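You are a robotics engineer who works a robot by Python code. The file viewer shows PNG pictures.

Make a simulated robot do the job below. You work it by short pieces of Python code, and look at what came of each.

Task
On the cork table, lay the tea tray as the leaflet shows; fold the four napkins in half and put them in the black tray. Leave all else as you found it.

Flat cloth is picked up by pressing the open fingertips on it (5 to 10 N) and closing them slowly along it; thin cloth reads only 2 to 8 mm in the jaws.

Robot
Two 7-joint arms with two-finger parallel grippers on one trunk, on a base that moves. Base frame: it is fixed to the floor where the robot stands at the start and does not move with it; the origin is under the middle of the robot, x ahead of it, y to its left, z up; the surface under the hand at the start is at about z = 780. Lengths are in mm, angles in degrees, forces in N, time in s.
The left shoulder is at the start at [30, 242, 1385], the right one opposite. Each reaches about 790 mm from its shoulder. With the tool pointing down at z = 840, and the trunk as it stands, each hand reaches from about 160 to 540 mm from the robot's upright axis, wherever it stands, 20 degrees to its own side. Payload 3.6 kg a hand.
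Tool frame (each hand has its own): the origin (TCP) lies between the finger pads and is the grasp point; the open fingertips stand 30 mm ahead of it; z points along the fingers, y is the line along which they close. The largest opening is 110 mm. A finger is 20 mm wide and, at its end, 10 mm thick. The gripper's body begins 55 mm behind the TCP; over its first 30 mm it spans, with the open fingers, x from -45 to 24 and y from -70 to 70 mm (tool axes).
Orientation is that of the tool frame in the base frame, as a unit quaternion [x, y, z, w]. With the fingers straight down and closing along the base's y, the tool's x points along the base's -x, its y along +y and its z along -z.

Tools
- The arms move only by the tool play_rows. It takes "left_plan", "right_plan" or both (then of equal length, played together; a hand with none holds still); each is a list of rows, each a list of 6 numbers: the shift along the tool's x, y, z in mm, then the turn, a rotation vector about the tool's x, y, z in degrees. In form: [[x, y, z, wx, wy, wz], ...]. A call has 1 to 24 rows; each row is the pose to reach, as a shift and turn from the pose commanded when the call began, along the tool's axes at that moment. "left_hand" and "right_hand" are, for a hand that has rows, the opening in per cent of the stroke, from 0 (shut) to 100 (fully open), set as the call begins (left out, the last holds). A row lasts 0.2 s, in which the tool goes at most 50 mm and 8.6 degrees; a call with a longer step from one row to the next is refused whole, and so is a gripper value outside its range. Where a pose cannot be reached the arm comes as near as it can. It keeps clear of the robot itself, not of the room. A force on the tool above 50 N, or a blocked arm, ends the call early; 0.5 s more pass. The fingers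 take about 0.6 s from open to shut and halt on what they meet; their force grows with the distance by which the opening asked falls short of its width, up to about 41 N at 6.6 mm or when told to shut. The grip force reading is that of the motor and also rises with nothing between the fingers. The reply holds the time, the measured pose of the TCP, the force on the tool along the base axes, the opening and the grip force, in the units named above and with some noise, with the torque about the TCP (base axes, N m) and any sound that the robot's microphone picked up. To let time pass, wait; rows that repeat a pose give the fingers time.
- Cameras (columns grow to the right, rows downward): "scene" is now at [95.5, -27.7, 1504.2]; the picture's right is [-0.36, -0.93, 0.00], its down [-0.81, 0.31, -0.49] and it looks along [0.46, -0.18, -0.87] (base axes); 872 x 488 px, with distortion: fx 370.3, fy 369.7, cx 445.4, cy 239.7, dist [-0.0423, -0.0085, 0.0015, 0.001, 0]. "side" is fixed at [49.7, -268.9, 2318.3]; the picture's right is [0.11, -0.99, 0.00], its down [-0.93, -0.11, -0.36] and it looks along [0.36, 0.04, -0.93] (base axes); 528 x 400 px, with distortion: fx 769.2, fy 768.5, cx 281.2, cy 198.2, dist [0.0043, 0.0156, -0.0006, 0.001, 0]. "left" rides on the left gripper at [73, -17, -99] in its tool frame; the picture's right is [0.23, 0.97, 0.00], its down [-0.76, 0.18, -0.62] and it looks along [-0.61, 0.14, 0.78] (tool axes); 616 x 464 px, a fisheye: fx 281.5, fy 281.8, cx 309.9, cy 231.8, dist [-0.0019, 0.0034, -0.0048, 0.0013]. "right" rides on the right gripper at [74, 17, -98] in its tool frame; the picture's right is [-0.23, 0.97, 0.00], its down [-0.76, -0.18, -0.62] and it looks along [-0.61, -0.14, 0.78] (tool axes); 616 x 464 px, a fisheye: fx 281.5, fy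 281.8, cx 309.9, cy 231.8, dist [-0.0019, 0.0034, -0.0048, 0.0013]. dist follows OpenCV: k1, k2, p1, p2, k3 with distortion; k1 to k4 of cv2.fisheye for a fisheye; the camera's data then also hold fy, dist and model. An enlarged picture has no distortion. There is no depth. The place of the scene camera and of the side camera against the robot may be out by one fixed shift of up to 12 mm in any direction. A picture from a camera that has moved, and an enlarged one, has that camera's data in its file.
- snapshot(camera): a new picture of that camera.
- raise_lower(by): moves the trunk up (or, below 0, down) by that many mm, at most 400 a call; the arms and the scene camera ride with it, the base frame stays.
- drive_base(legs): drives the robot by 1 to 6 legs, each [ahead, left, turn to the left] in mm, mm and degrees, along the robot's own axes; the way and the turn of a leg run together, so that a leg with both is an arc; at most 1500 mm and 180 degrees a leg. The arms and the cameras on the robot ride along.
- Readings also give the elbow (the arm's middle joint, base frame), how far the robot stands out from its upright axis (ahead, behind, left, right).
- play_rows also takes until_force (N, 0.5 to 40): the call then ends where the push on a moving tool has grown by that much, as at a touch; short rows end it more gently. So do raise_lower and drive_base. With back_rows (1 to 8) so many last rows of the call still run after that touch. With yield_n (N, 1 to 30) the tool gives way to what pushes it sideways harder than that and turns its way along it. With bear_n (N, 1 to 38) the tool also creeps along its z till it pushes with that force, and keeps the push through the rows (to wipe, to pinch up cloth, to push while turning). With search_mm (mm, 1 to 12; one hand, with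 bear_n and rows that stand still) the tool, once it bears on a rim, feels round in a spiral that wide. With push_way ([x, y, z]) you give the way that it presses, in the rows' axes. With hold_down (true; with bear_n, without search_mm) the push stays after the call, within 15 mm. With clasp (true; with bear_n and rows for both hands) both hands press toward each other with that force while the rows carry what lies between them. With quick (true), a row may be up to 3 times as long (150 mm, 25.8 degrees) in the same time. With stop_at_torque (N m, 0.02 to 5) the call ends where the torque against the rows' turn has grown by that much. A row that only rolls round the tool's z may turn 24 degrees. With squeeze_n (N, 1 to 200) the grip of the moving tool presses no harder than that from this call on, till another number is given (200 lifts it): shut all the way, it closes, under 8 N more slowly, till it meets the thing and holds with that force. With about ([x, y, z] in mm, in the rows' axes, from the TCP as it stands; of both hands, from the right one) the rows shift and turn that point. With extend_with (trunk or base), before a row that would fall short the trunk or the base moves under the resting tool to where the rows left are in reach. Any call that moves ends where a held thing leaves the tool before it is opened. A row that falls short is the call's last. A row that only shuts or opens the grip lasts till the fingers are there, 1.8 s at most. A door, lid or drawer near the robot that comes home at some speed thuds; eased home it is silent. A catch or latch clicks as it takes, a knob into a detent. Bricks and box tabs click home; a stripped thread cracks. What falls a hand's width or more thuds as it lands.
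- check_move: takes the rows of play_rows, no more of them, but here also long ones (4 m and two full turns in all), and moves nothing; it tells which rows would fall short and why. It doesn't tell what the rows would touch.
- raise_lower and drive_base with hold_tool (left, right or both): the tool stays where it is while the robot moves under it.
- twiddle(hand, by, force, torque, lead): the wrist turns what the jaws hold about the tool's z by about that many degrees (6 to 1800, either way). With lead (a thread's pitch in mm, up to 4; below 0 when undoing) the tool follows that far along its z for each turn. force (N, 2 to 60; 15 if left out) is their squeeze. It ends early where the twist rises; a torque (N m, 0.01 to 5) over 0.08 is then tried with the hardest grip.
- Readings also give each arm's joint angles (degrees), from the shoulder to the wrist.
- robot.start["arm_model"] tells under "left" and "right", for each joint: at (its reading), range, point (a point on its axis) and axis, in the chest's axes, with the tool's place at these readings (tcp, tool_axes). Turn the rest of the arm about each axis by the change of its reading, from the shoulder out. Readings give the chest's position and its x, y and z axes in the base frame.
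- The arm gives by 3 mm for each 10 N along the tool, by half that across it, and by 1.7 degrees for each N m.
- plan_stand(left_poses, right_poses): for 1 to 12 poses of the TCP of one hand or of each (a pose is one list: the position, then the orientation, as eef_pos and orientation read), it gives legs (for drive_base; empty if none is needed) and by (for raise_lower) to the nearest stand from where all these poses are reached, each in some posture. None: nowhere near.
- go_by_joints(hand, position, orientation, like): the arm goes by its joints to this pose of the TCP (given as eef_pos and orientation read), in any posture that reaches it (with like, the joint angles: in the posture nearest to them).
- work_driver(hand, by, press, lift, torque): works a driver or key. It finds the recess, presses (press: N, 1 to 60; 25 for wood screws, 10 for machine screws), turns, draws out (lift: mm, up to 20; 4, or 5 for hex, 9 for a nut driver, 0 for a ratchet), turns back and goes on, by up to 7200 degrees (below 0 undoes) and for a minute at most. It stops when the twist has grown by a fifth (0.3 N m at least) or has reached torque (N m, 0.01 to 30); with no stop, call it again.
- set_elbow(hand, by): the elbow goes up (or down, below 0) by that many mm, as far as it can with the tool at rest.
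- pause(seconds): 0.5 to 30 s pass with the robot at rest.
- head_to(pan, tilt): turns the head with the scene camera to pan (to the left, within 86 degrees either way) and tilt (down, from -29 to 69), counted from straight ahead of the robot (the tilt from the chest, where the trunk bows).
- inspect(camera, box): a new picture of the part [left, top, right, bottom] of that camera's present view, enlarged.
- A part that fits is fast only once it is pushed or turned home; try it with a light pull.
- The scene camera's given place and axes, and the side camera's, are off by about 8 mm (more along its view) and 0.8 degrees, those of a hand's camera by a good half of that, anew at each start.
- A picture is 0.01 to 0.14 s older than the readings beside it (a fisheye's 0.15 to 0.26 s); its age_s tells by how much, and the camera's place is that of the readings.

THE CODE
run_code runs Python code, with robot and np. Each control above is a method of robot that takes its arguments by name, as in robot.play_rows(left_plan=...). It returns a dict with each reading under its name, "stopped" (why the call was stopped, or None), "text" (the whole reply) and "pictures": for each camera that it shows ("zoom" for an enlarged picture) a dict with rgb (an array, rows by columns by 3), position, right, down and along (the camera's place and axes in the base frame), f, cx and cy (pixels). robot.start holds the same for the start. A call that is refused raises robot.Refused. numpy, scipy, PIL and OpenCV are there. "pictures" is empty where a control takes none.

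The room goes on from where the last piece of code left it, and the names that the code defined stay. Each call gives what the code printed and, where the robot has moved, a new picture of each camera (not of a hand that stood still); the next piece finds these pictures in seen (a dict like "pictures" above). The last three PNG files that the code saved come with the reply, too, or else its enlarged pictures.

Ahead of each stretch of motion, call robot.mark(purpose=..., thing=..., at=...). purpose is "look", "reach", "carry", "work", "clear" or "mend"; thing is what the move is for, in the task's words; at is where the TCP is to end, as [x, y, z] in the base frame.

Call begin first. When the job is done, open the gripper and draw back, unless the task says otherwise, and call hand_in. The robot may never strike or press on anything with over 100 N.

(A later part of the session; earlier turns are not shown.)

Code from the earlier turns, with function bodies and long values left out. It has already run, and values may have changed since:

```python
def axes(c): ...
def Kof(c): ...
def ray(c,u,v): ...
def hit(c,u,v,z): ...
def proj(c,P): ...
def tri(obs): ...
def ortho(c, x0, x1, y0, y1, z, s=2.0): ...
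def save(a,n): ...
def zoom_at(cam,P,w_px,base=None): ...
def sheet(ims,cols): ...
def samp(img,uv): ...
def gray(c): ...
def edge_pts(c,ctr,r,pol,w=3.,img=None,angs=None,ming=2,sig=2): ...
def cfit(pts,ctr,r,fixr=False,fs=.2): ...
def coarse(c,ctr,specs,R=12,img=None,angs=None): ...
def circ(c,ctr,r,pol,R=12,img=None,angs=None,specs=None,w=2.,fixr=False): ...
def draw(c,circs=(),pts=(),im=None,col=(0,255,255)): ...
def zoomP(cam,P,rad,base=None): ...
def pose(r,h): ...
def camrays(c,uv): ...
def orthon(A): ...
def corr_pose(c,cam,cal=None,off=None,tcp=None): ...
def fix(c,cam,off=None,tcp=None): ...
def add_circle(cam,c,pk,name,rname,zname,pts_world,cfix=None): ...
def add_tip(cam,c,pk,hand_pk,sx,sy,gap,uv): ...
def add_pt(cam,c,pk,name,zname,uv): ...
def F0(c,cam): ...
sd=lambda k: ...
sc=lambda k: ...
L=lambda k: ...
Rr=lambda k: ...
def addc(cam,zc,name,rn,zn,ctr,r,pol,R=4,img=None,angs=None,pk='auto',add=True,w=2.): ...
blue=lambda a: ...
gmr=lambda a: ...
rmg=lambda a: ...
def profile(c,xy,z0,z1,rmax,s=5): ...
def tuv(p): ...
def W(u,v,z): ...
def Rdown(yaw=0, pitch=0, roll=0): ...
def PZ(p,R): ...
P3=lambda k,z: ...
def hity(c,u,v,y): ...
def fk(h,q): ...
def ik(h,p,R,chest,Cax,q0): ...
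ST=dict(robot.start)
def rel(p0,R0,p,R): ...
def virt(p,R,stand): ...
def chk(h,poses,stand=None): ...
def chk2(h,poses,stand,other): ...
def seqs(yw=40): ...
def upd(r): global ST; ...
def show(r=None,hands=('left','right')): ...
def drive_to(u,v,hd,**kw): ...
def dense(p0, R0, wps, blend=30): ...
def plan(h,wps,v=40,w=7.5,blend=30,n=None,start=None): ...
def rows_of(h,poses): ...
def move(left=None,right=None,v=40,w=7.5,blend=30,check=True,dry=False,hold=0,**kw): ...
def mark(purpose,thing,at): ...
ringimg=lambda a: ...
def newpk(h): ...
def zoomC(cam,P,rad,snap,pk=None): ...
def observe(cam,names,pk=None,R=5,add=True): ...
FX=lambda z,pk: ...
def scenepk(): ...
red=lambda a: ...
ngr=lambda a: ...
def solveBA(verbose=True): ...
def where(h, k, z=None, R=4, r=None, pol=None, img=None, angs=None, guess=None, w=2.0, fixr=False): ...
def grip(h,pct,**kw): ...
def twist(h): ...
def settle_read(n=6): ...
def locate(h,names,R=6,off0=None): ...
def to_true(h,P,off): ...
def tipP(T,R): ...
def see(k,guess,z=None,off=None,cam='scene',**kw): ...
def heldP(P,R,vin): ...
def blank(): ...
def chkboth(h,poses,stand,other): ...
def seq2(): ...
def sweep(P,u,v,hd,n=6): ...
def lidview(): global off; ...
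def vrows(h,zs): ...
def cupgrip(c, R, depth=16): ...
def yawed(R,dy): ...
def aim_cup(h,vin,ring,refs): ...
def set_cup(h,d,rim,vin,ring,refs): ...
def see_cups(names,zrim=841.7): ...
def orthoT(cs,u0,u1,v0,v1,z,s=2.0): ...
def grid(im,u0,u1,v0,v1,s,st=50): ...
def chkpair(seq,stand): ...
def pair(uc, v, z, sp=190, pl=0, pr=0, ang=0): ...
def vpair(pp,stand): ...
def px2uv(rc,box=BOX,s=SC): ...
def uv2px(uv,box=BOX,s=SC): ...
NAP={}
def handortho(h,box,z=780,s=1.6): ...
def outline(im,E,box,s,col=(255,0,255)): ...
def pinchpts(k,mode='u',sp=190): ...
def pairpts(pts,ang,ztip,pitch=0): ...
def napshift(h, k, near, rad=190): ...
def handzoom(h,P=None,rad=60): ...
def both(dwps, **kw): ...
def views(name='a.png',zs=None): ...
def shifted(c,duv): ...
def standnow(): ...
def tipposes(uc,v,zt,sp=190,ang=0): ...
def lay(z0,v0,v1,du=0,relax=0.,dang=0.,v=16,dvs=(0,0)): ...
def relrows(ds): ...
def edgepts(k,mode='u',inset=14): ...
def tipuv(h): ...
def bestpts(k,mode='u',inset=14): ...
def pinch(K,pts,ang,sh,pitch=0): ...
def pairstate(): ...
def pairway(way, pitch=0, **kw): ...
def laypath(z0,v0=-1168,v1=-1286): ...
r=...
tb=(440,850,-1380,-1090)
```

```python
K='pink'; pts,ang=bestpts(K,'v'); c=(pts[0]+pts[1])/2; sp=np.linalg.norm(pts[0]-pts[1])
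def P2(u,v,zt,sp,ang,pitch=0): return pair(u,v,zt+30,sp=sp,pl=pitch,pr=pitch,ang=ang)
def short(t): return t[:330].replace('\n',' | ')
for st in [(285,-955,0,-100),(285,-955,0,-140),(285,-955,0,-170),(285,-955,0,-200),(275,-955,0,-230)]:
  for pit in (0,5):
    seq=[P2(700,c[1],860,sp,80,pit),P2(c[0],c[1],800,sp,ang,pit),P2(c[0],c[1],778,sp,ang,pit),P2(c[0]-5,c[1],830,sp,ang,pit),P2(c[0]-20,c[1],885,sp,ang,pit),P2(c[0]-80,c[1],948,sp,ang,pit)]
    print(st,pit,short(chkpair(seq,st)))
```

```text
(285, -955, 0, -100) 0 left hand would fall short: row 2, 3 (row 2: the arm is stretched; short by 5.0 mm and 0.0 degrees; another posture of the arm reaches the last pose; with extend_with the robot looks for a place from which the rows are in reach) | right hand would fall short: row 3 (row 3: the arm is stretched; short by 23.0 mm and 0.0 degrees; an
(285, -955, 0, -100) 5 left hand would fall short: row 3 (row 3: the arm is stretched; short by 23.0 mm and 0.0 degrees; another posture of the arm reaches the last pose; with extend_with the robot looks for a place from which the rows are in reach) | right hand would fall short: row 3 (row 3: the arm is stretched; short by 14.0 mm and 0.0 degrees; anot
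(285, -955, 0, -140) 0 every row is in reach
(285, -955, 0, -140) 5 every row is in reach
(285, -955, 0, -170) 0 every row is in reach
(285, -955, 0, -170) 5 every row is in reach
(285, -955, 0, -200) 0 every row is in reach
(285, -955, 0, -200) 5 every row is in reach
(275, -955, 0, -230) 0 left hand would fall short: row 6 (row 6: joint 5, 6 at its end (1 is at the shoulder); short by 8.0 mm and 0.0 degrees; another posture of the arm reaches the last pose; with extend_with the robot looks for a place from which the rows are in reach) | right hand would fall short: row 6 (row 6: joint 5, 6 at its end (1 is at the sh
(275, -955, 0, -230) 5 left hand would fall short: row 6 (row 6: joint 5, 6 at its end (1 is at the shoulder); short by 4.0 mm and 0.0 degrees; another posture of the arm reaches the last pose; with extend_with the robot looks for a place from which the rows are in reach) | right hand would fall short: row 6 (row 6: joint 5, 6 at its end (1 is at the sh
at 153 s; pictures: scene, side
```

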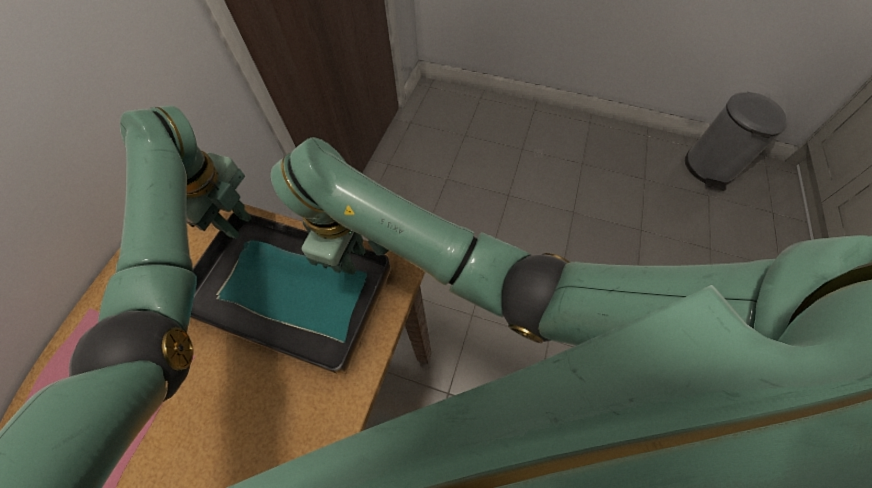

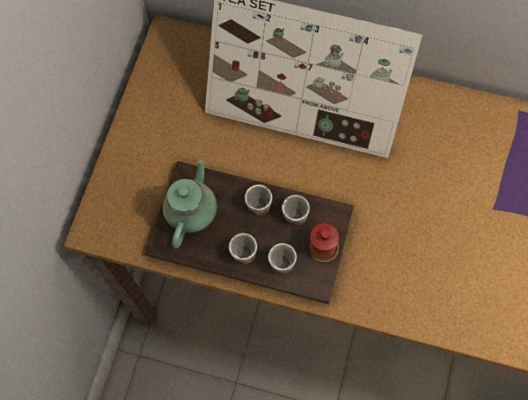

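```python
def ok(t): return 'ok' if t.startswith('every') else short(t)[:200]
for dz in (-150,-160,-175):
  for ub in (265,275,285):
    st=(ub,-955,0,dz); pit=0
    seq=[P2(700,c[1],860,sp,80,pit),P2(c[0],c[1],800,sp,ang,pit),P2(c[0],c[1],770,sp,ang,pit),P2(c[0]-5,c[1],830,sp,ang,pit),P2(c[0]-20,c[1],885,sp,ang,pit),P2(c[0]-80,c[1],948,sp,ang,pit)]
    print(st,ok(chkpair(seq,st)))
print()
for dz in (-160,):
  for st in [(245,-990,-50,dz),(245,-960,-50,dz),(230,-960,-50,dz),(230,-930,-50,dz),(250,-1020,-50,dz),(250,-1000,-40,dz),(250,-950,-60,dz)]:
    seq=[P2(641,-1160,950,222,0)]+[P2(641,vv,zz,222,0) for vv,zz in laypath(791,-1167,-1286)]+[P2(641,-1298,850,222,0)]
    print(st,ok(chkpair(seq,st)))
```

```text
(265, -955, 0, -150) left hand would fall short: row 2, 3 (row 2: the arm is stretched; short by 4.0 mm and 0.0 degrees; another posture of the arm reaches the last pose; with extend_with the robot looks for a place from 
(275, -955, 0, -150) left hand would fall short: row 3 (row 3: the arm is stretched; short by 11.0 mm and 0.0 degrees; another posture of the arm reaches the last pose; with extend_with the robot looks for a place from wh
(285, -955, 0, -150) ok
(265, -955, 0, -160) left hand would fall short: row 3 (row 3: the arm is stretched; short by 27.0 mm and 0.0 degrees; another posture of the arm reaches the last pose; with extend_with the robot looks for a place from wh
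(275, -955, 0, -160) ok
(285, -955, 0, -160) ok
(265, -955, 0, -175) left hand would fall short: row 3 (row 3: the arm is stretched; short by 11.0 mm and 0.0 degrees; another posture of the arm reaches the last pose; with extend_with the robot looks for a place from wh
(275, -955, 0, -175) ok
(285, -955, 0, -175) ok

(245, -990, -50, -160) ok
(245, -960, -50, -160) ok
(230, -960, -50, -160) ok
(230, -930, -50, -160) ok
(250, -1020, -50, -160) left hand would fall short: row 1 (row 1: joint 5, 6 at its end (1 is at the shoulder); short by 4.0 mm and 0.0 degrees; another posture of the arm reaches the last pose; with extend_with the robot lo
(250, -1000, -40, -160) ok
(250, -950, -60, -160) ok
at 153 s; pictures: scene, side
```

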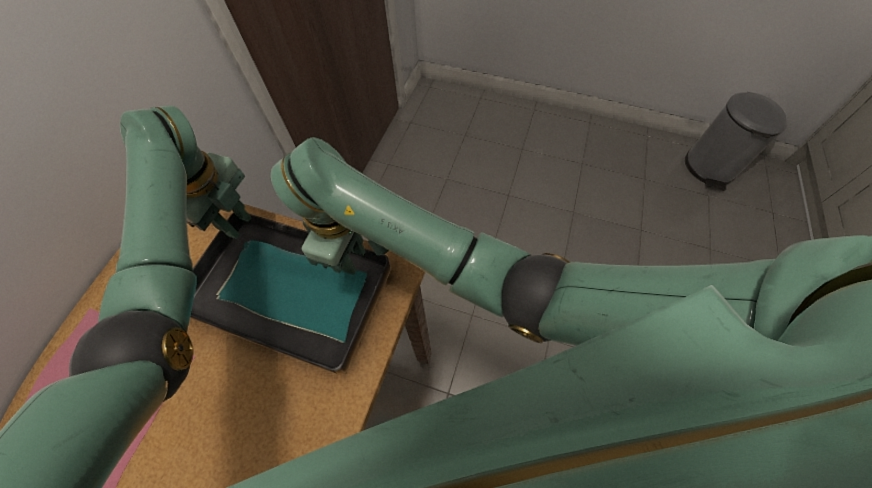

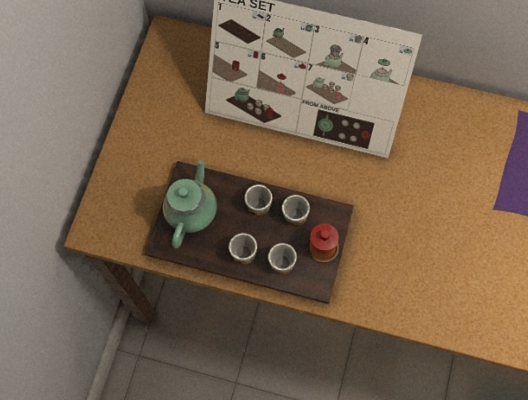

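```python
print({k:v for k,v in ST.items() if k not in('pictures','text')})
pp=pairpts(pts,ang,798,0)
mark('reach','pink napkin',pp[0][0])
r=upd(robot.raise_lower(by=-60,hold_tool='both')); show(r); print(r['text'])
for h in('left','right'): print(sweep(pose(ST,h)[0],278,-955,0))
```

```text
{'stopped': None, 'time_s': 152.7, 'left_eef_pos': [553.4, -1394.4, 875.9], 'left_orientation': [0.997, -0.079, -0.005, 0.001], 'left_ft_force': [0.3, 0.6, 0.3], 'left_torque': [-0.09, 0.02, -0.01], 'left_finger_gap': 25.8, 'left_grasp_force': 0.0, 'left_joint angles': [45.4, -4.7, -1.7, 53.6, 138.9, 116.9, 14.7], 'left_elbow': [423.8, -1134.8, 1070.0], 'right_eef_pos': [329.2, -1364.6, 875.4], 'right_orientation': [0.072, 0.997, 0.001, 0.0], 'right_ft_force': [0.2, 0.0, 0.0], 'right_torque': [0.0, 0.03, 0.0], 'right_finger_gap': 26.2, 'right_grasp_force': 0.1, 'right_joint angles': [31.5, -8.7, -40.6, 78.0, 144.0, 131.2, 124.7], 'right_elbow': [55.1, -1281.1, 1023.1], 'trunk travel left (down, up)': [-399.0, 364.0], 'robot x, y, heading': [95.6, -1015.6, -58.7], 'stands out': [620.0, 310.0, 300.0, 300.0], 'chest position': [112.1, -1036.7, 1285.8], 'chest axes': [[0.518, -0.8522, -0.0738], [0.8545, 0.5194, 0.0001], [0.0383, -0.0631, 0.9973]], 'head pan, tilt': [-21.0, 60.6], 'arm_model': {'left': {'at': [23.45, -8.69, -27.36, 91.24, 118.4, 153.59, 144.85], 'range': [[-66.0, 170.0], [-23.0, 147.0], [-147.0, 147.0], [2.0, 144.0], [-164.0, 164.0], [-164.0, 164.0], [-172.0, 172.0]], 'point': [[19.5, 173.8, 0.2], [19.5, 241.8, 0.2], [56.4, 227.7, -84.6], [165.3, 181.4, -270.5], [249.0, 135.2, -256.4], [401.4, 46.9, -170.8], [402.5, 46.8, -225.8]], 'axis': [[0.0, -1.0, 0.0001], [0.9172, 0.0, 0.3983], [-0.3937, 0.1512, 0.9067], [-0.475, -0.878, -0.0598], [-0.7783, 0.4508, -0.4371], [-0.5065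, 0.7098, 0.4896], [-0.0193, 0.0013, 0.9998]], 'slides': [False, False, False, False, False, False, False], 'tcp': [405.1, 46.6, -360.7], 'tool_axes': [[-0.9998, 0.0024, -0.0193], [0.0024, 1.0, -0.0012], [0.0193, -0.0013, -0.9998]]}, 'right': {'at': [8.12, -6.35, 16.04, 96.95, 126.47, 127.59, 117.48], 'range': [[-66.0, 170.0], [-23.0, 147.0], [-147.0, 147.0], [2.0, 144.0], [-164.0, 164.0], [-164.0, 164.0], [-172.0, 172.0]], 'point': [[19.5, -173.6, 0.3], [19.5, -241.6, 0.3], [32.7, -231.3, -91.8], [91.3, -215.1, -303.6], [184.6, -239.2, -311.0], [367.1, -295.2, -267.1], [368.1, -295.1, -322.1]], 'axis': [[0.0, -1.0, 0.0001], [-0.9899, 0.0, -0.1416], [0.1408, 0.1106, -0.9838], [-0.2585, -0.9552, -0.1443], [0.9316, -0.286, 0.2242], [0.7769, 0.4019, -0.4847], [0.0189, 0.0023, -0.9998]], 'slides': [False, False, False, False, False, False, False], 'tcp': [370.7, -294.8, -457.1], 'tool_axes': [[-0.9998, -0.0016, -0.0189], [-0.0016, 1.0, 0.0023], [0.0189, 0.0023, -0.9998]]}}, "left joints allow a turn about the tool's z of": [200.0, -170.0], "right joints allow a turn about the tool's z of": [20.0, -310.0], 'left_mean force': [0.49, 2.81, 7.33], 'right_mean force': [0.73, 0.25, 6.91], 'stopped in row 7 (right hand)': "the force on the tool changed by as much as was asked; the commanded pose now lies on the row's line, as far along as the tool got", 'stopped in row 6 (left hand)': "the force on the tool changed by as much as was asked; the commanded pose now lies on the row's line, as far along as the tool got", 'stopped in row 5 (left hand)': "the force on the tool changed by as much as was asked; the commanded pose now lies on the row's line, as far along as the tool got", 'stopped in row 4 (left hand)': "the force on the tool changed by as much as was asked; the commanded pose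 now lies on the row's line, as far along as the tool got", 'stopped in row 6 (right hand)': "the force on the tool changed by as much as was asked; the commanded pose now lies on the row's line, as far along as the tool got"}
left xyz [  553.3 -1393.9   876.7] uv [  753.3 -1296.8] yaw 179.4 tilt 0.6 F [0.1, 0.5, 0.2] T [-0.06, -0.01, -0.01] gap 25.8 gf 0.0 
   q [46.5, 0.5, -10.5, 69.4, 134.4, 139.6, 6.3] elbow [  612.1 -1051.9  1002.9]
right xyz [  328.9 -1364.3   875.8] uv [  526.9 -1300.7] yaw 0.1 tilt 0.1 F [0.0, 0.2, 0.1] T [-0.02, 0.0, 0.0] gap 26.2 gf 0.2 
   q [40.1, -3.6, -48.0, 89.4, 142.5, 149.9, 121.9] elbow [  251.9 -1307.2   976.1]
t 154.3 base [95.6, -1015.6, -58.7] chest [119.7, -1049.4, 1225.5]
time_s: 154.3
left_eef_pos: [553.3, -1393.9, 876.7]
left_orientation: [0.997, -0.079, -0.005, 0.001]
left_ft_force: [0.1, 0.5, 0.2]
left_torque: [-0.06, -0.01, -0.01]
left_finger_gap: 25.8
left_grasp_force: 0.0
left_joint angles: [46.5, 0.5, -10.5, 69.4, 134.4, 139.6, 6.3]
left_elbow: [449.9, -1130.8, 1002.9]
right_eef_pos: [328.9, -1364.3, 875.8]
right_orientation: [0.073, 0.997, 0.001, 0.0]
right_ft_force: [0.0, 0.2, 0.1]
right_torque: [-0.02, 0.0, 0.0]
right_finger_gap: 26.2
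right_grasp_force: 0.2
right_joint angles: [40.1, -3.6, -48.0, 89.4, 142.5, 149.9, 121.9]
right_elbow: [55.9, -1330.1, 976.1]
trunk travel left (down, up): [-339.0, 424.0]
robot x, y, heading: [95.6, -1015.6, -58.7]
stands out: [620.0, 310.0, 300.0, 300.0]
chest position: [119.7, -1049.4, 1225.5]
chest axes: [[0.516, -0.8488, -0.1151], [0.8545, 0.5195, 0.0], [0.0598, -0.0984, 0.9934]]
head pan, tilt: [-21.0, 60.6]
[[  753.3 -1296.8   876.7]
 [  807.9 -1199.    876.7]
 [  844.6 -1093.1   876.7]
 [  862.3  -982.5   876.7]
 [  860.4  -870.4   876.7]
 [  839.   -760.4   876.7]]
[[  526.9 -1300.7   875.8]
 [  585.7 -1242.3   875.8]
 [  633.4 -1174.5   875.8]
 [  668.5 -1099.4   875.8]
 [  689.9 -1019.4   875.8]
 [  697.2  -936.8   875.8]]
at 154 s; pictures: scene, side
```

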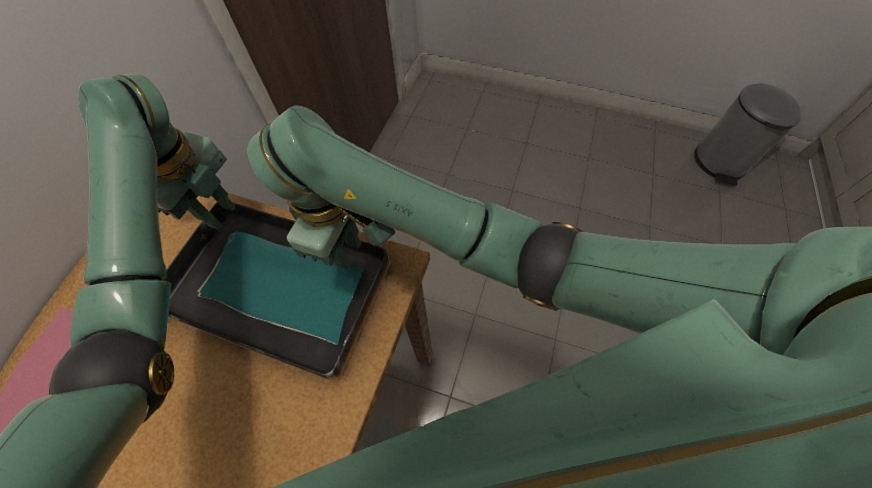

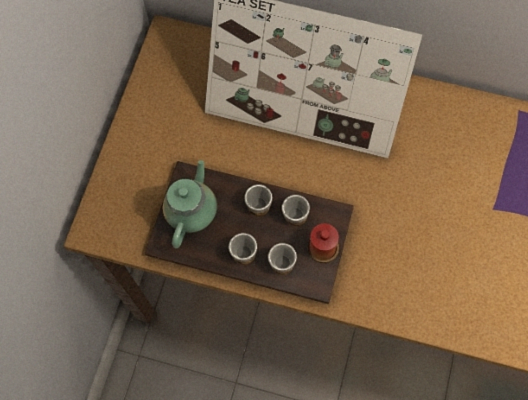

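```python
dz=standnow()[3]
seq=[P2(c[0],c[1],800,sp,ang),P2(c[0],c[1],770,sp,ang),P2(c[0]-5,c[1],830,sp,ang),P2(c[0]-20,c[1],885,sp,ang),P2(c[0]-80,c[1],948,sp,ang)]
res={ub:ok(chkpair(seq,(ub,-955,0,dz))) for ub in (255,262,270,278)}
for k_,v_ in res.items(): print(k_,v_)
assert res[270]=='ok'
r=drive_to(275,-955,0); show(r); print(r['stopped'],standnow())
```

```text
255 left hand would fall short: row 2 (row 2: the arm is stretched; short by 18.0 mm and 0.0 degrees; another posture of the arm reaches the last pose; with extend_with the robot looks for a place from wh
262 ok
270 ok
278 ok
left xyz [ 719.2 -882.9  876.2] uv [ 841.8 -766.9] yaw -131.1 tilt 0.5 F [-0.5, 0.5, 0.2] T [-0.06, -0.07, -0.01] gap 25.8 gf 0.1 
   q [46.5, 0.4, -10.5, 69.3, 134.4, 139.5, 6.4] elbow [ 564.  -716.5 1003.1]
right xyz [  552.  -1033.9   875.7] uv [ 698.8 -941. ] yaw 49.8 tilt 0.1 F [0.0, 0.3, 0.3] T [-0.03, 0.0, 0.0] gap 26.2 gf 0.0 
   q [40.1, -3.6, -47.9, 89.2, 142.5, 149.8, 121.9] elbow [  524.6 -1155.1   975.9]
t 157.2 base [139.0, -980.2, -9.2] chest [175.9, -988.7, 1225.7]
None (np.float64(282.3559897965508), np.float64(-948.887841120335), -0.6999999999999993, -159.5)
at 157 s; pictures: scene, right, left, side
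```

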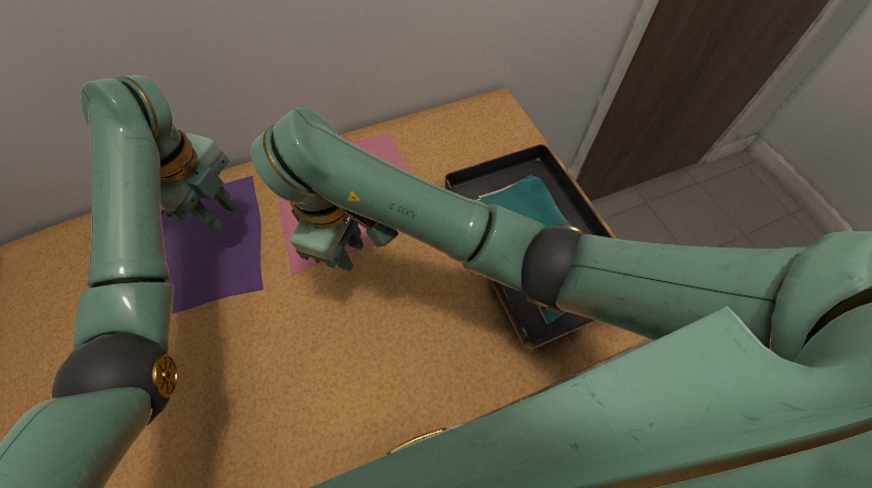

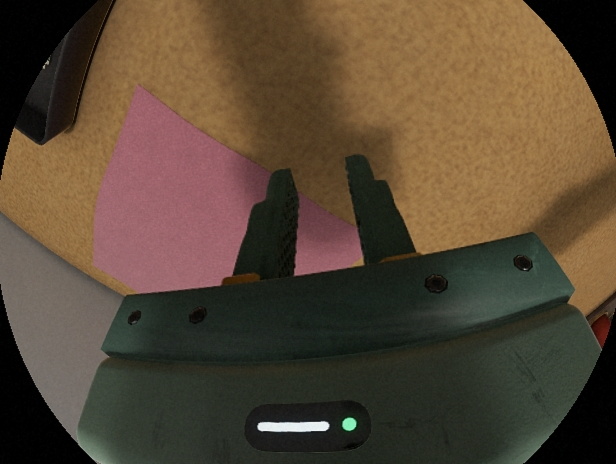

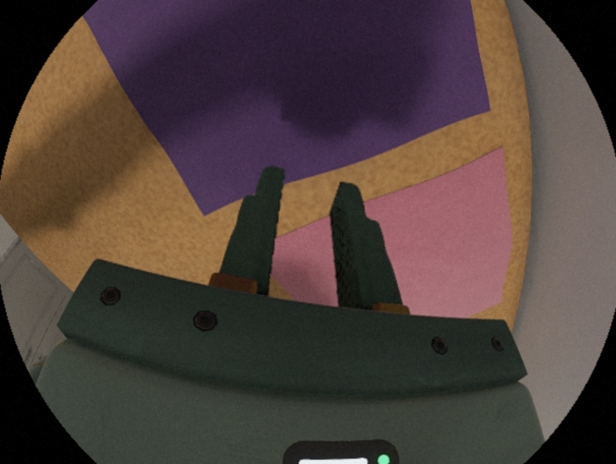

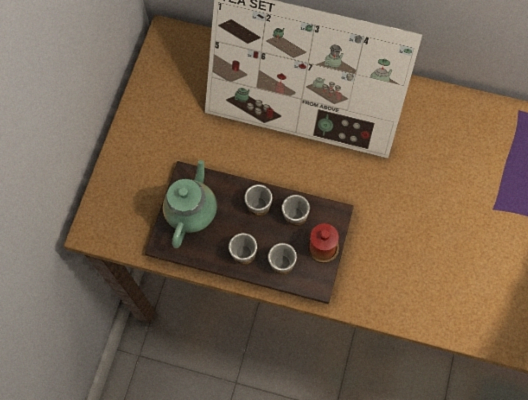

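```python
pp=pairpts(pts,ang,798,0)
mid=pairpts([pts[0]+[-4,8],pts[1]+[-25,14]],ang-5,826,0)
mark('reach','pink napkin',pp[0][0])
r=move(left=[mid[0]+(20,),pp[0]],right=[mid[1]+(20,),pp[1]],v=32,left_hand=38,right_hand=38); show(r)
sh=[napshift(h,K,pts[i],160) for i,h in enumerate(('left','right'))]
cc=NAP[K]['cen']; bx=(cc[0]-170,cc[0]+170,cc[1]-170,cc[1]+170)
save(sheet([grid(outline(handortho(h,bx),NAP[K]['E'],bx,1.6),*bx,1.6) for h in('left','right','scene')],3),'b.png')
```

```text
> left joints allow a turn about the tool's z of: [240.0, -110.0]
  > right joints allow a turn about the tool's z of: [110.0, -250.0]
left xyz [ 728.5 -963.3  828.2] uv [ 862.9 -845. ] yaw -90.4 tilt 0.2 F [-0.6, 0.1, 0.4] T [-0.02, -0.09, 0.0] gap 42.2 gf 0.0 
   q [52.4, -16.0, 4.9, 46.1, 128.6, 112.4, 61.0] elbow [ 576.9 -796.6 1035. ]
right xyz [  692.9 -1181.6   828.2] uv [  859.9 -1066.2] yaw 89.6 tilt 0.1 F [-0.2, 0.3, 0.4] T [-0.04, -0.03, 0.0] gap 42.2 gf 0.0 
   q [53.2, -9.1, -13.2, 45.7, 146.3, 113.4, 68.4] elbow [  580.  -1140.8  1033.1]
t 159.5 base [139.0, -980.2, -9.2] chest [175.6, -988.8, 1225.9]
left pink shift [ 3.6 -3.8] dz -2.0 turn 0.75 n 140 rms 0.40 normals [69.2 78.4]
right pink shift [ 4.3 -8.8] dz -1.2 turn -0.03 n 93 rms 0.35 normals [53.1 45.9]
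at 159 s; pictures: scene, right, left, side, b.png
```

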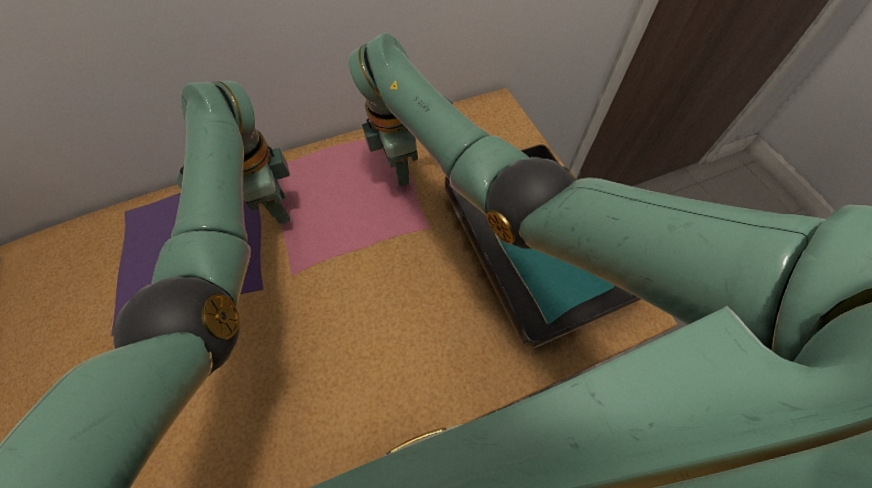

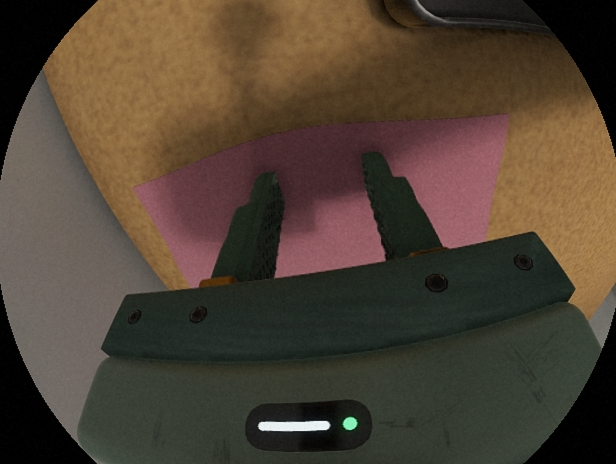

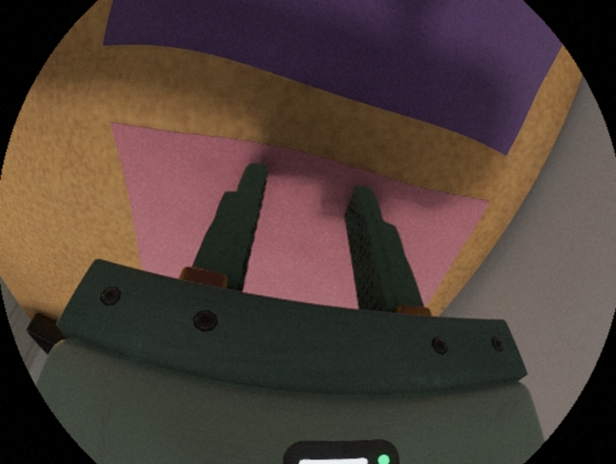

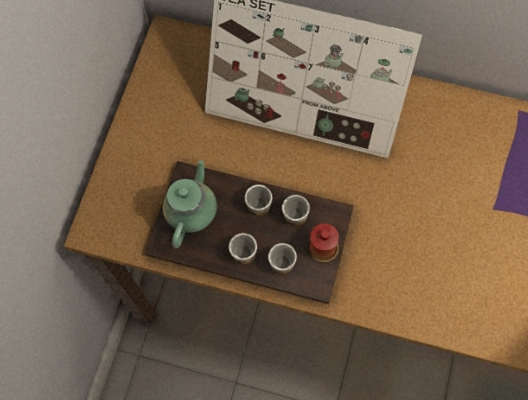

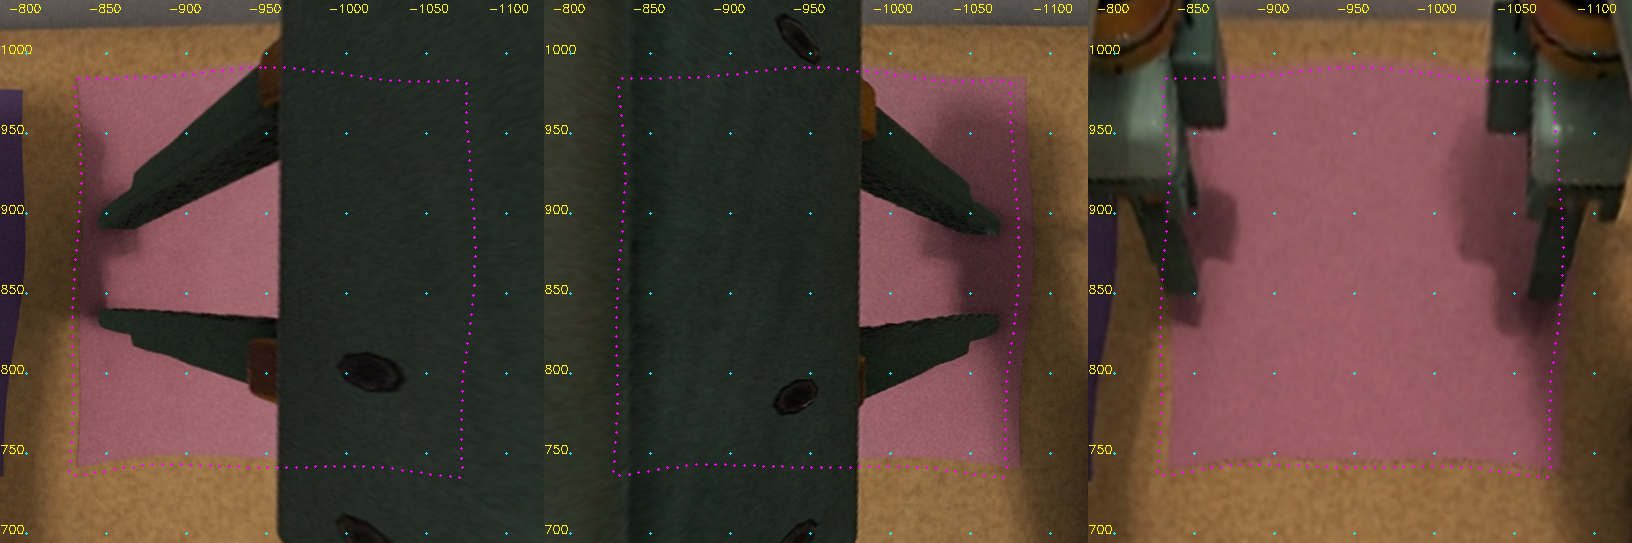

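```python
pinch(K,pts,ang,sh,0)
print(pairstate())
```

```text
> left joints allow a turn about the tool's z of: [250.0, -110.0]
  > right joints allow a turn about the tool's z of: [110.0, -250.0]
left xyz [ 731.5 -966.8  807.4] uv [ 866.4 -848.1] yaw -90.8 tilt 0.2 F [0.0, 0.4, 7.2] T [-0.01, 0.04, 0.0] gap 41.8 gf 0.0 
   q [55.3, -16.1, 7.9, 37.0, 131.1, 103.5, 65.6] elbow [ 585.9 -796.1 1047. ]
right xyz [  696.  -1191.3   807.7] uv [  864.4 -1075.3] yaw 89.3 tilt 0.3 F [0.2, -1.1, 7.6] T [-0.02, 0.17, 0.03] gap 42.2 gf 0.0 
   q [55.3, -9.8, -9.6, 37.4, 147.5, 105.3, 70.6] elbow [  586.8 -1138.8  1043. ]
t 161.6 base [139.0, -980.3, -9.2] chest [174.9, -989.2, 1226.0]
left pink shift [ 2.5 -2.7] dz -1.7 turn 0.46 n 120 rms 0.33 normals [61.5 65. ]
right pink shift [ 3.1 -9.3] dz -1.5 turn -0.12 n 73 rms 0.20 normals [35.1 42.6]
[array([ 1.2, -1.1]), array([ 1.1, -0.1])]
  > left joints allow a turn about the tool's z of: [250.0, -110.0]
  > right joints allow a turn about the tool's z of: [110.0, -250.0]
left xyz [ 731.5 -966.7  807.3] uv [ 866.4 -848. ] yaw -90.7 tilt 0.2 F [-2.9, 1.3, 6.8] T [-0.03, 0.01, -0.01] gap 0.0 gf 32.1 
   q [55.8, -16.1, 8.1, 35.9, 131.1, 103.1, 66.0] elbow [ 588.  -796.  1048.9]
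right xyz [  696.2 -1190.6   808. ] uv [  864.5 -1074.6] yaw 89.1 tilt 0.1 F [-0.3, 0.8, 6.9] T [0.01, 0.06, 0.0] gap 2.0 gf 24.5 
   q [55.0, -9.9, -9.3, 37.7, 147.4, 105.1, 70.6] elbow [  585.8 -1138.9  1042.2]
t 164.4 base [139.0, -980.3, -9.2] chest [174.5, -988.8, 1225.9]
(array([ 865.4, -961.2,  777.7]), np.float64(226.69838068922726), np.float64(89.57340792904192))
at 164 s; pictures: scene, right, left, side, a.png, b.png
```

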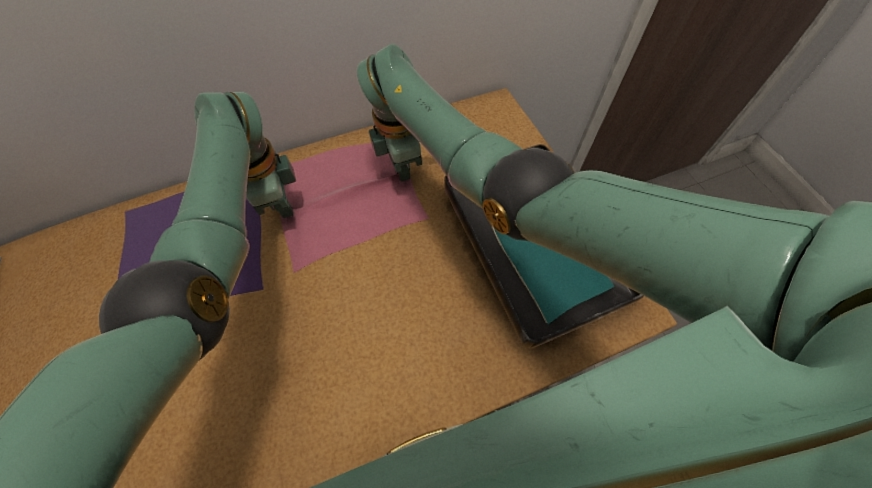

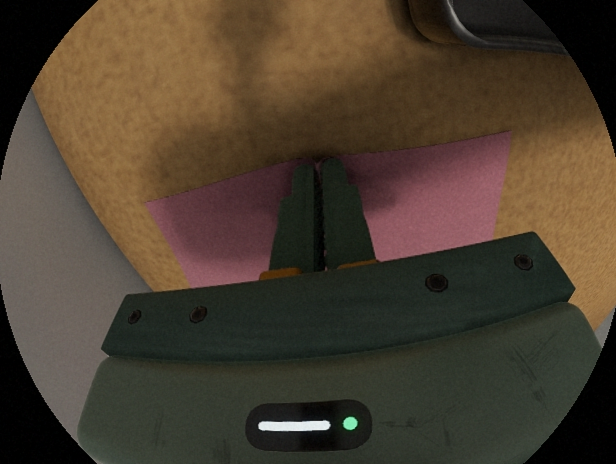

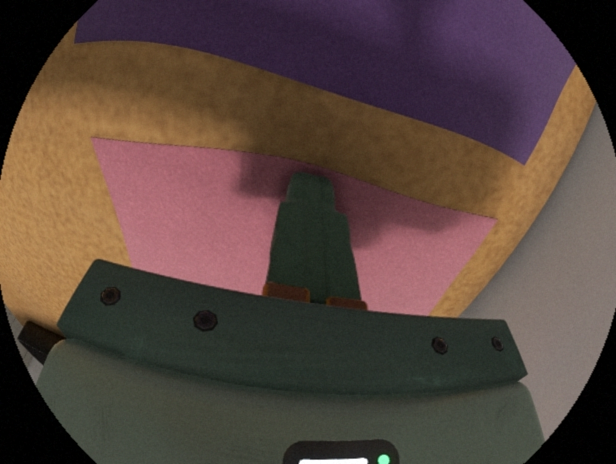

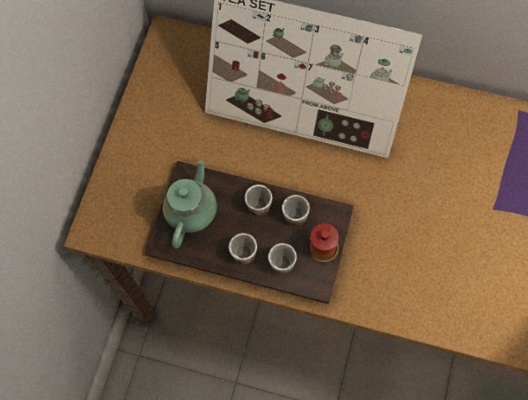

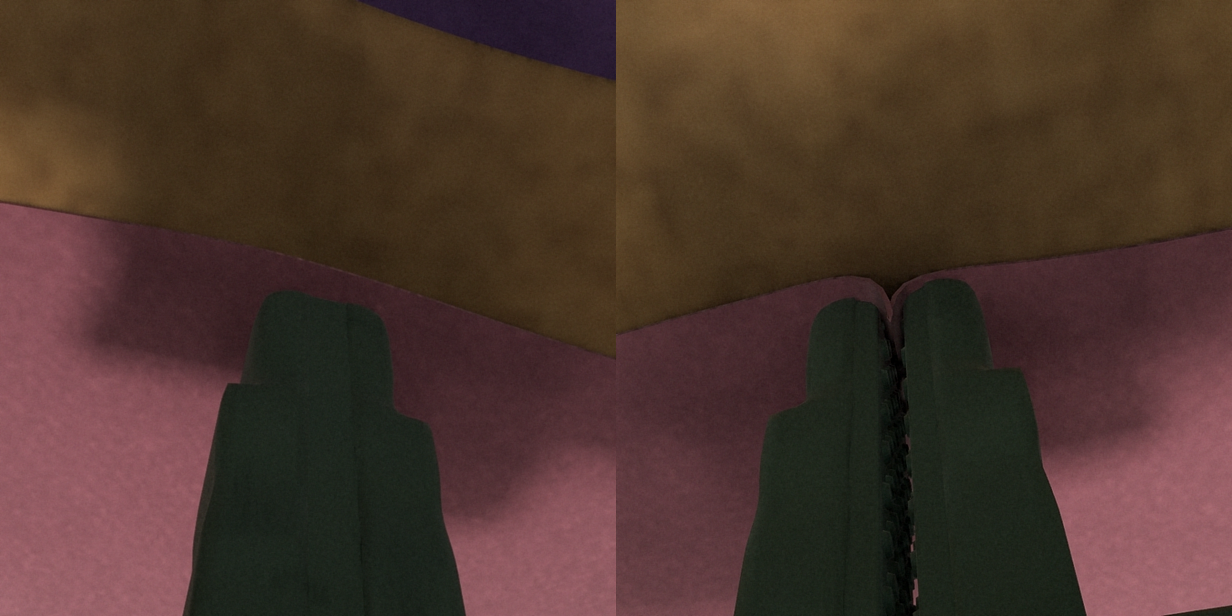

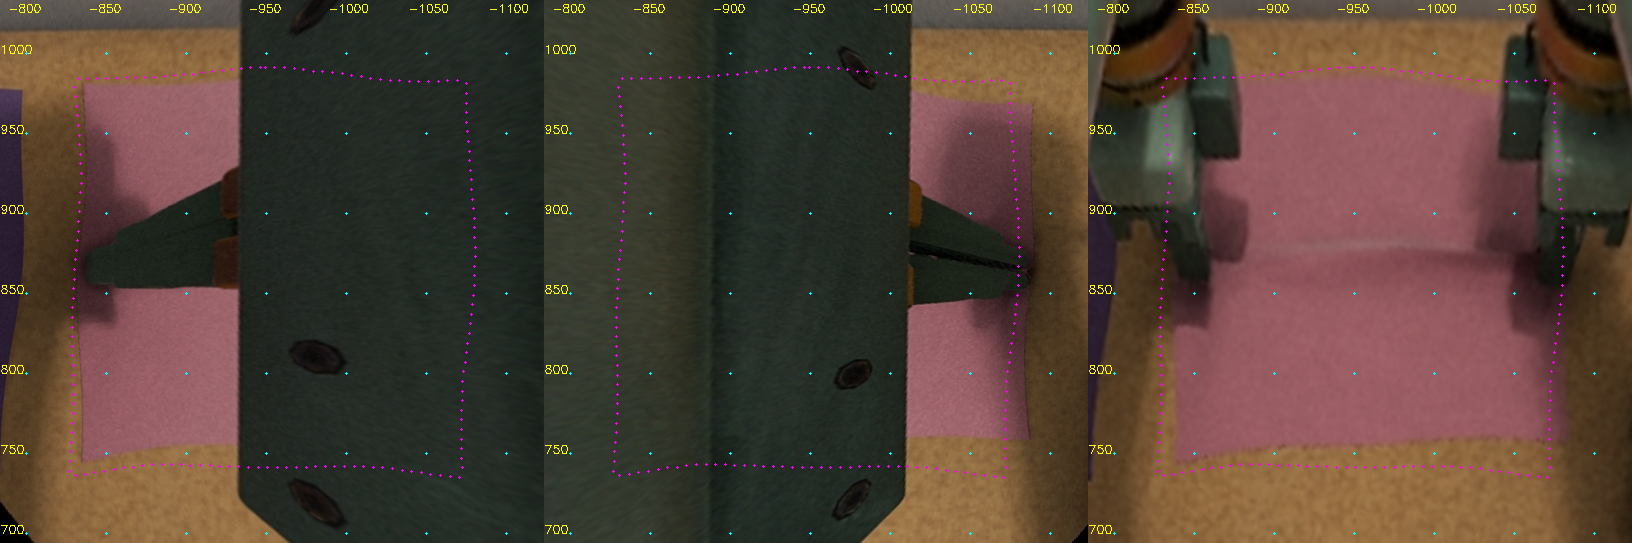

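```python
p,R=pose(ST,'left'); t0=tipuv('left')
mark('mend','pink napkin',p)
r=upd(robot.play_rows(left_plan=rows_of('left',[(p+W(0,0,5),R),(p+W(0,0,9),R)])))
Rl=Rdown(ang-180,0); tgt=tipP(W(865,-848.5,779.5),Rl)
r=upd(robot.play_rows(left_plan=rows_of('left',[(tgt+W(0,0,d),Rl) for d in(7,7,5,2,0)]),left_hand=38)); show(r,('left',))
r=upd(robot.play_rows(left_plan=[[0]*6]*4,bear_n=8.5)); show(r)
save(sheet([handzoom('left',rad=45)['rgb'],handzoom('right',rad=45)['rgb']],2),'a.png')
save(sheet([grid(outline(handortho(h,bx),NAP[K]['E'],bx,1.6),*bx,1.6) for h in('left','right','scene')],3),'b.png')
```

```text
> left joints allow a turn about the tool's z of: [250.0, -110.0]
left xyz [ 730.1 -967.4  809.6] uv [ 865.1 -848.9] yaw -90.7 tilt 0.2 F [-0.5, 0.3, 0.4] T [-0.04, -0.09, 0.0] gap 41.5 gf 0.0 
   q [54.8, -16.4, 7.9, 38.2, 130.2, 104.7, 65.0] elbow [ 584.4 -797.4 1045. ]
t 166.4 base [139.0, -980.3, -9.2] chest [175.2, -988.9, 1225.8]
  > left joints allow a turn about the tool's z of: [250.0, -110.0]
left xyz [ 730.2 -967.5  807.4] uv [ 865.2 -848.9] yaw -90.7 tilt 0.3 F [-2.8, 1.6, 9.0] T [0.01, 0.13, -0.03] gap 41.8 gf 0.5 
   q [55.6, -16.3, 8.5, 36.2, 130.6, 103.4, 65.8] elbow [ 587.4 -797.  1048.1]
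right xyz [  696.1 -1190.6   808. ] uv [  864.4 -1074.6] yaw 89.1 tilt 0.1 F [0.2, 0.9, 6.7] T [0.02, 0.04, 0.0] gap 2.0 gf 24.9 
   q [55.0, -9.9, -9.2, 37.7, 147.4, 105.0, 70.6] elbow [  585.8 -1138.9  1042.2]
t 167.4 base [139.0, -980.2, -9.2] chest [174.4, -988.8, 1225.9]
at 167 s; pictures: scene, left, side, a.png, b.png
```

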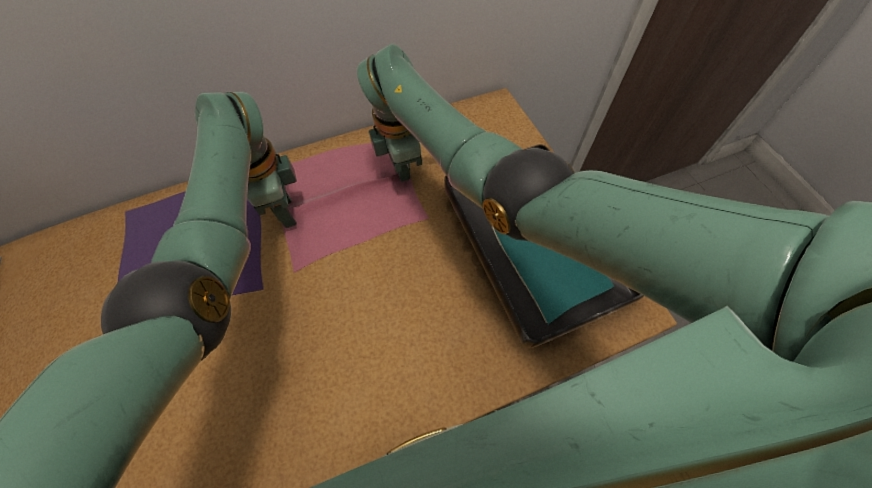

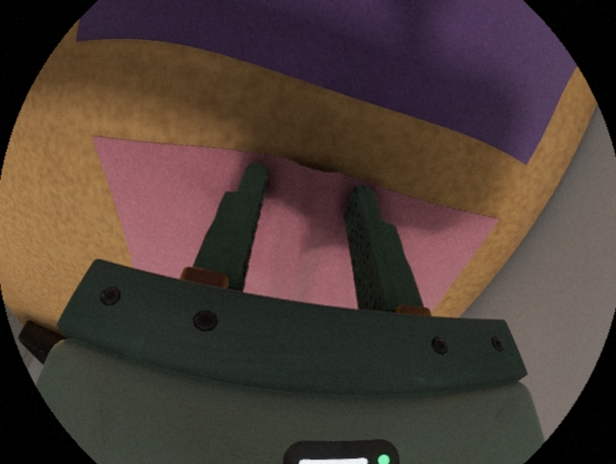

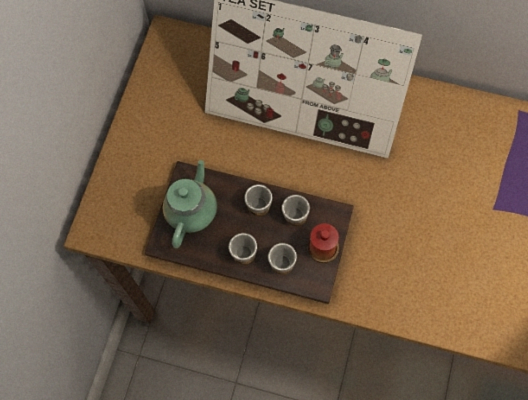

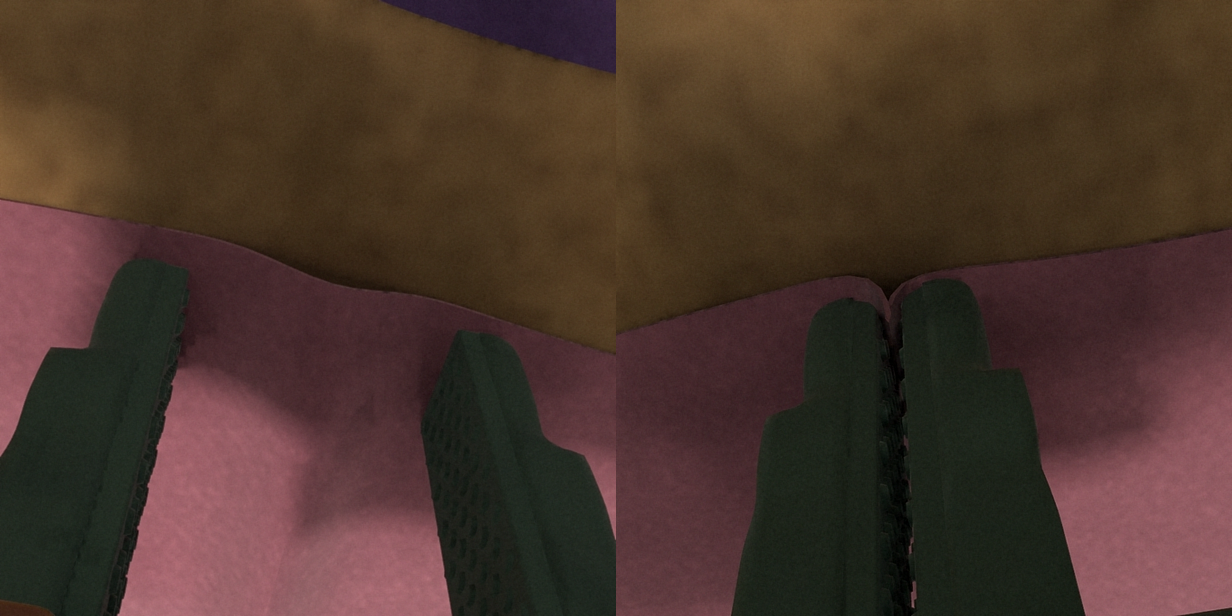

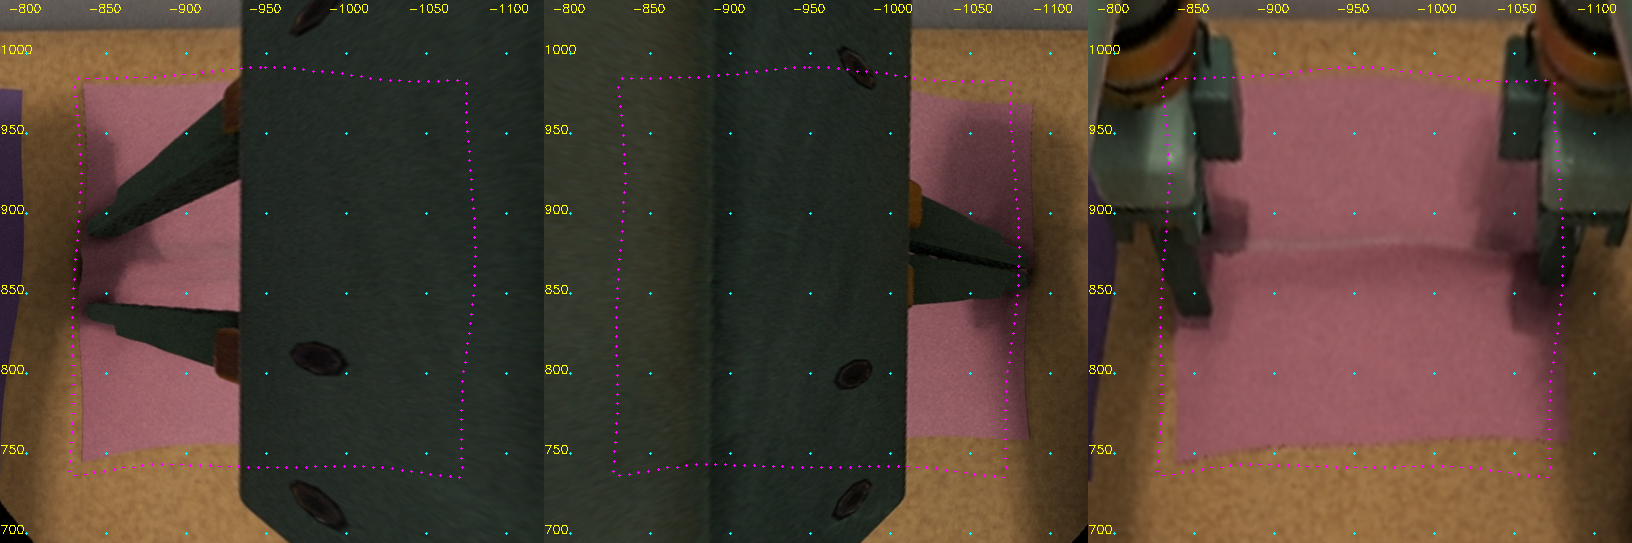

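```python
mark('work','pink napkin',pose(ST,'left')[0])
r=upd(robot.play_rows(left_plan=[[0]*6]*5,bear_n=8.5,left_hand=0,squeeze_n=24)); show(r)
save(sheet([handzoom('left',rad=45)['rgb'],handzoom('right',rad=45)['rgb']],2),'a.png')
save(sheet([grid(outline(handortho(h,bx),NAP[K]['E'],bx,1.6),*bx,1.6) for h in('left','right','scene')],3),'b.png')
print(pairstate())
```

```text
> left joints allow a turn about the tool's z of: [250.0, -110.0]
left xyz [ 730.4 -968.   807.3] uv [ 865.5 -849.4] yaw -90.8 tilt 0.3 F [-1.3, 0.3, 7.5] T [0.01, -0.02, 0.02] gap 2.0 gf 24.7 
   q [55.1, -16.4, 8.7, 37.2, 130.5, 103.5, 65.4] elbow [ 585.2 -797.3 1046. ]
right xyz [  696.2 -1190.6   808. ] uv [  864.5 -1074.6] yaw 89.1 tilt 0.1 F [-0.7, 1.1, 7.6] T [0.0, 0.09, 0.01] gap 2.0 gf 25.0 
   q [55.0, -9.9, -9.3, 37.8, 147.4, 105.2, 70.6] elbow [  585.8 -1138.9  1042.2]
t 170.4 base [139.0, -980.3, -9.2] chest [174.8, -989.0, 1225.8]
(array([ 865. , -962.1,  777.7]), np.float64(224.99727549401274), np.float64(89.7723895973721))
at 170 s; pictures: scene, left, side, a.png, b.png
```

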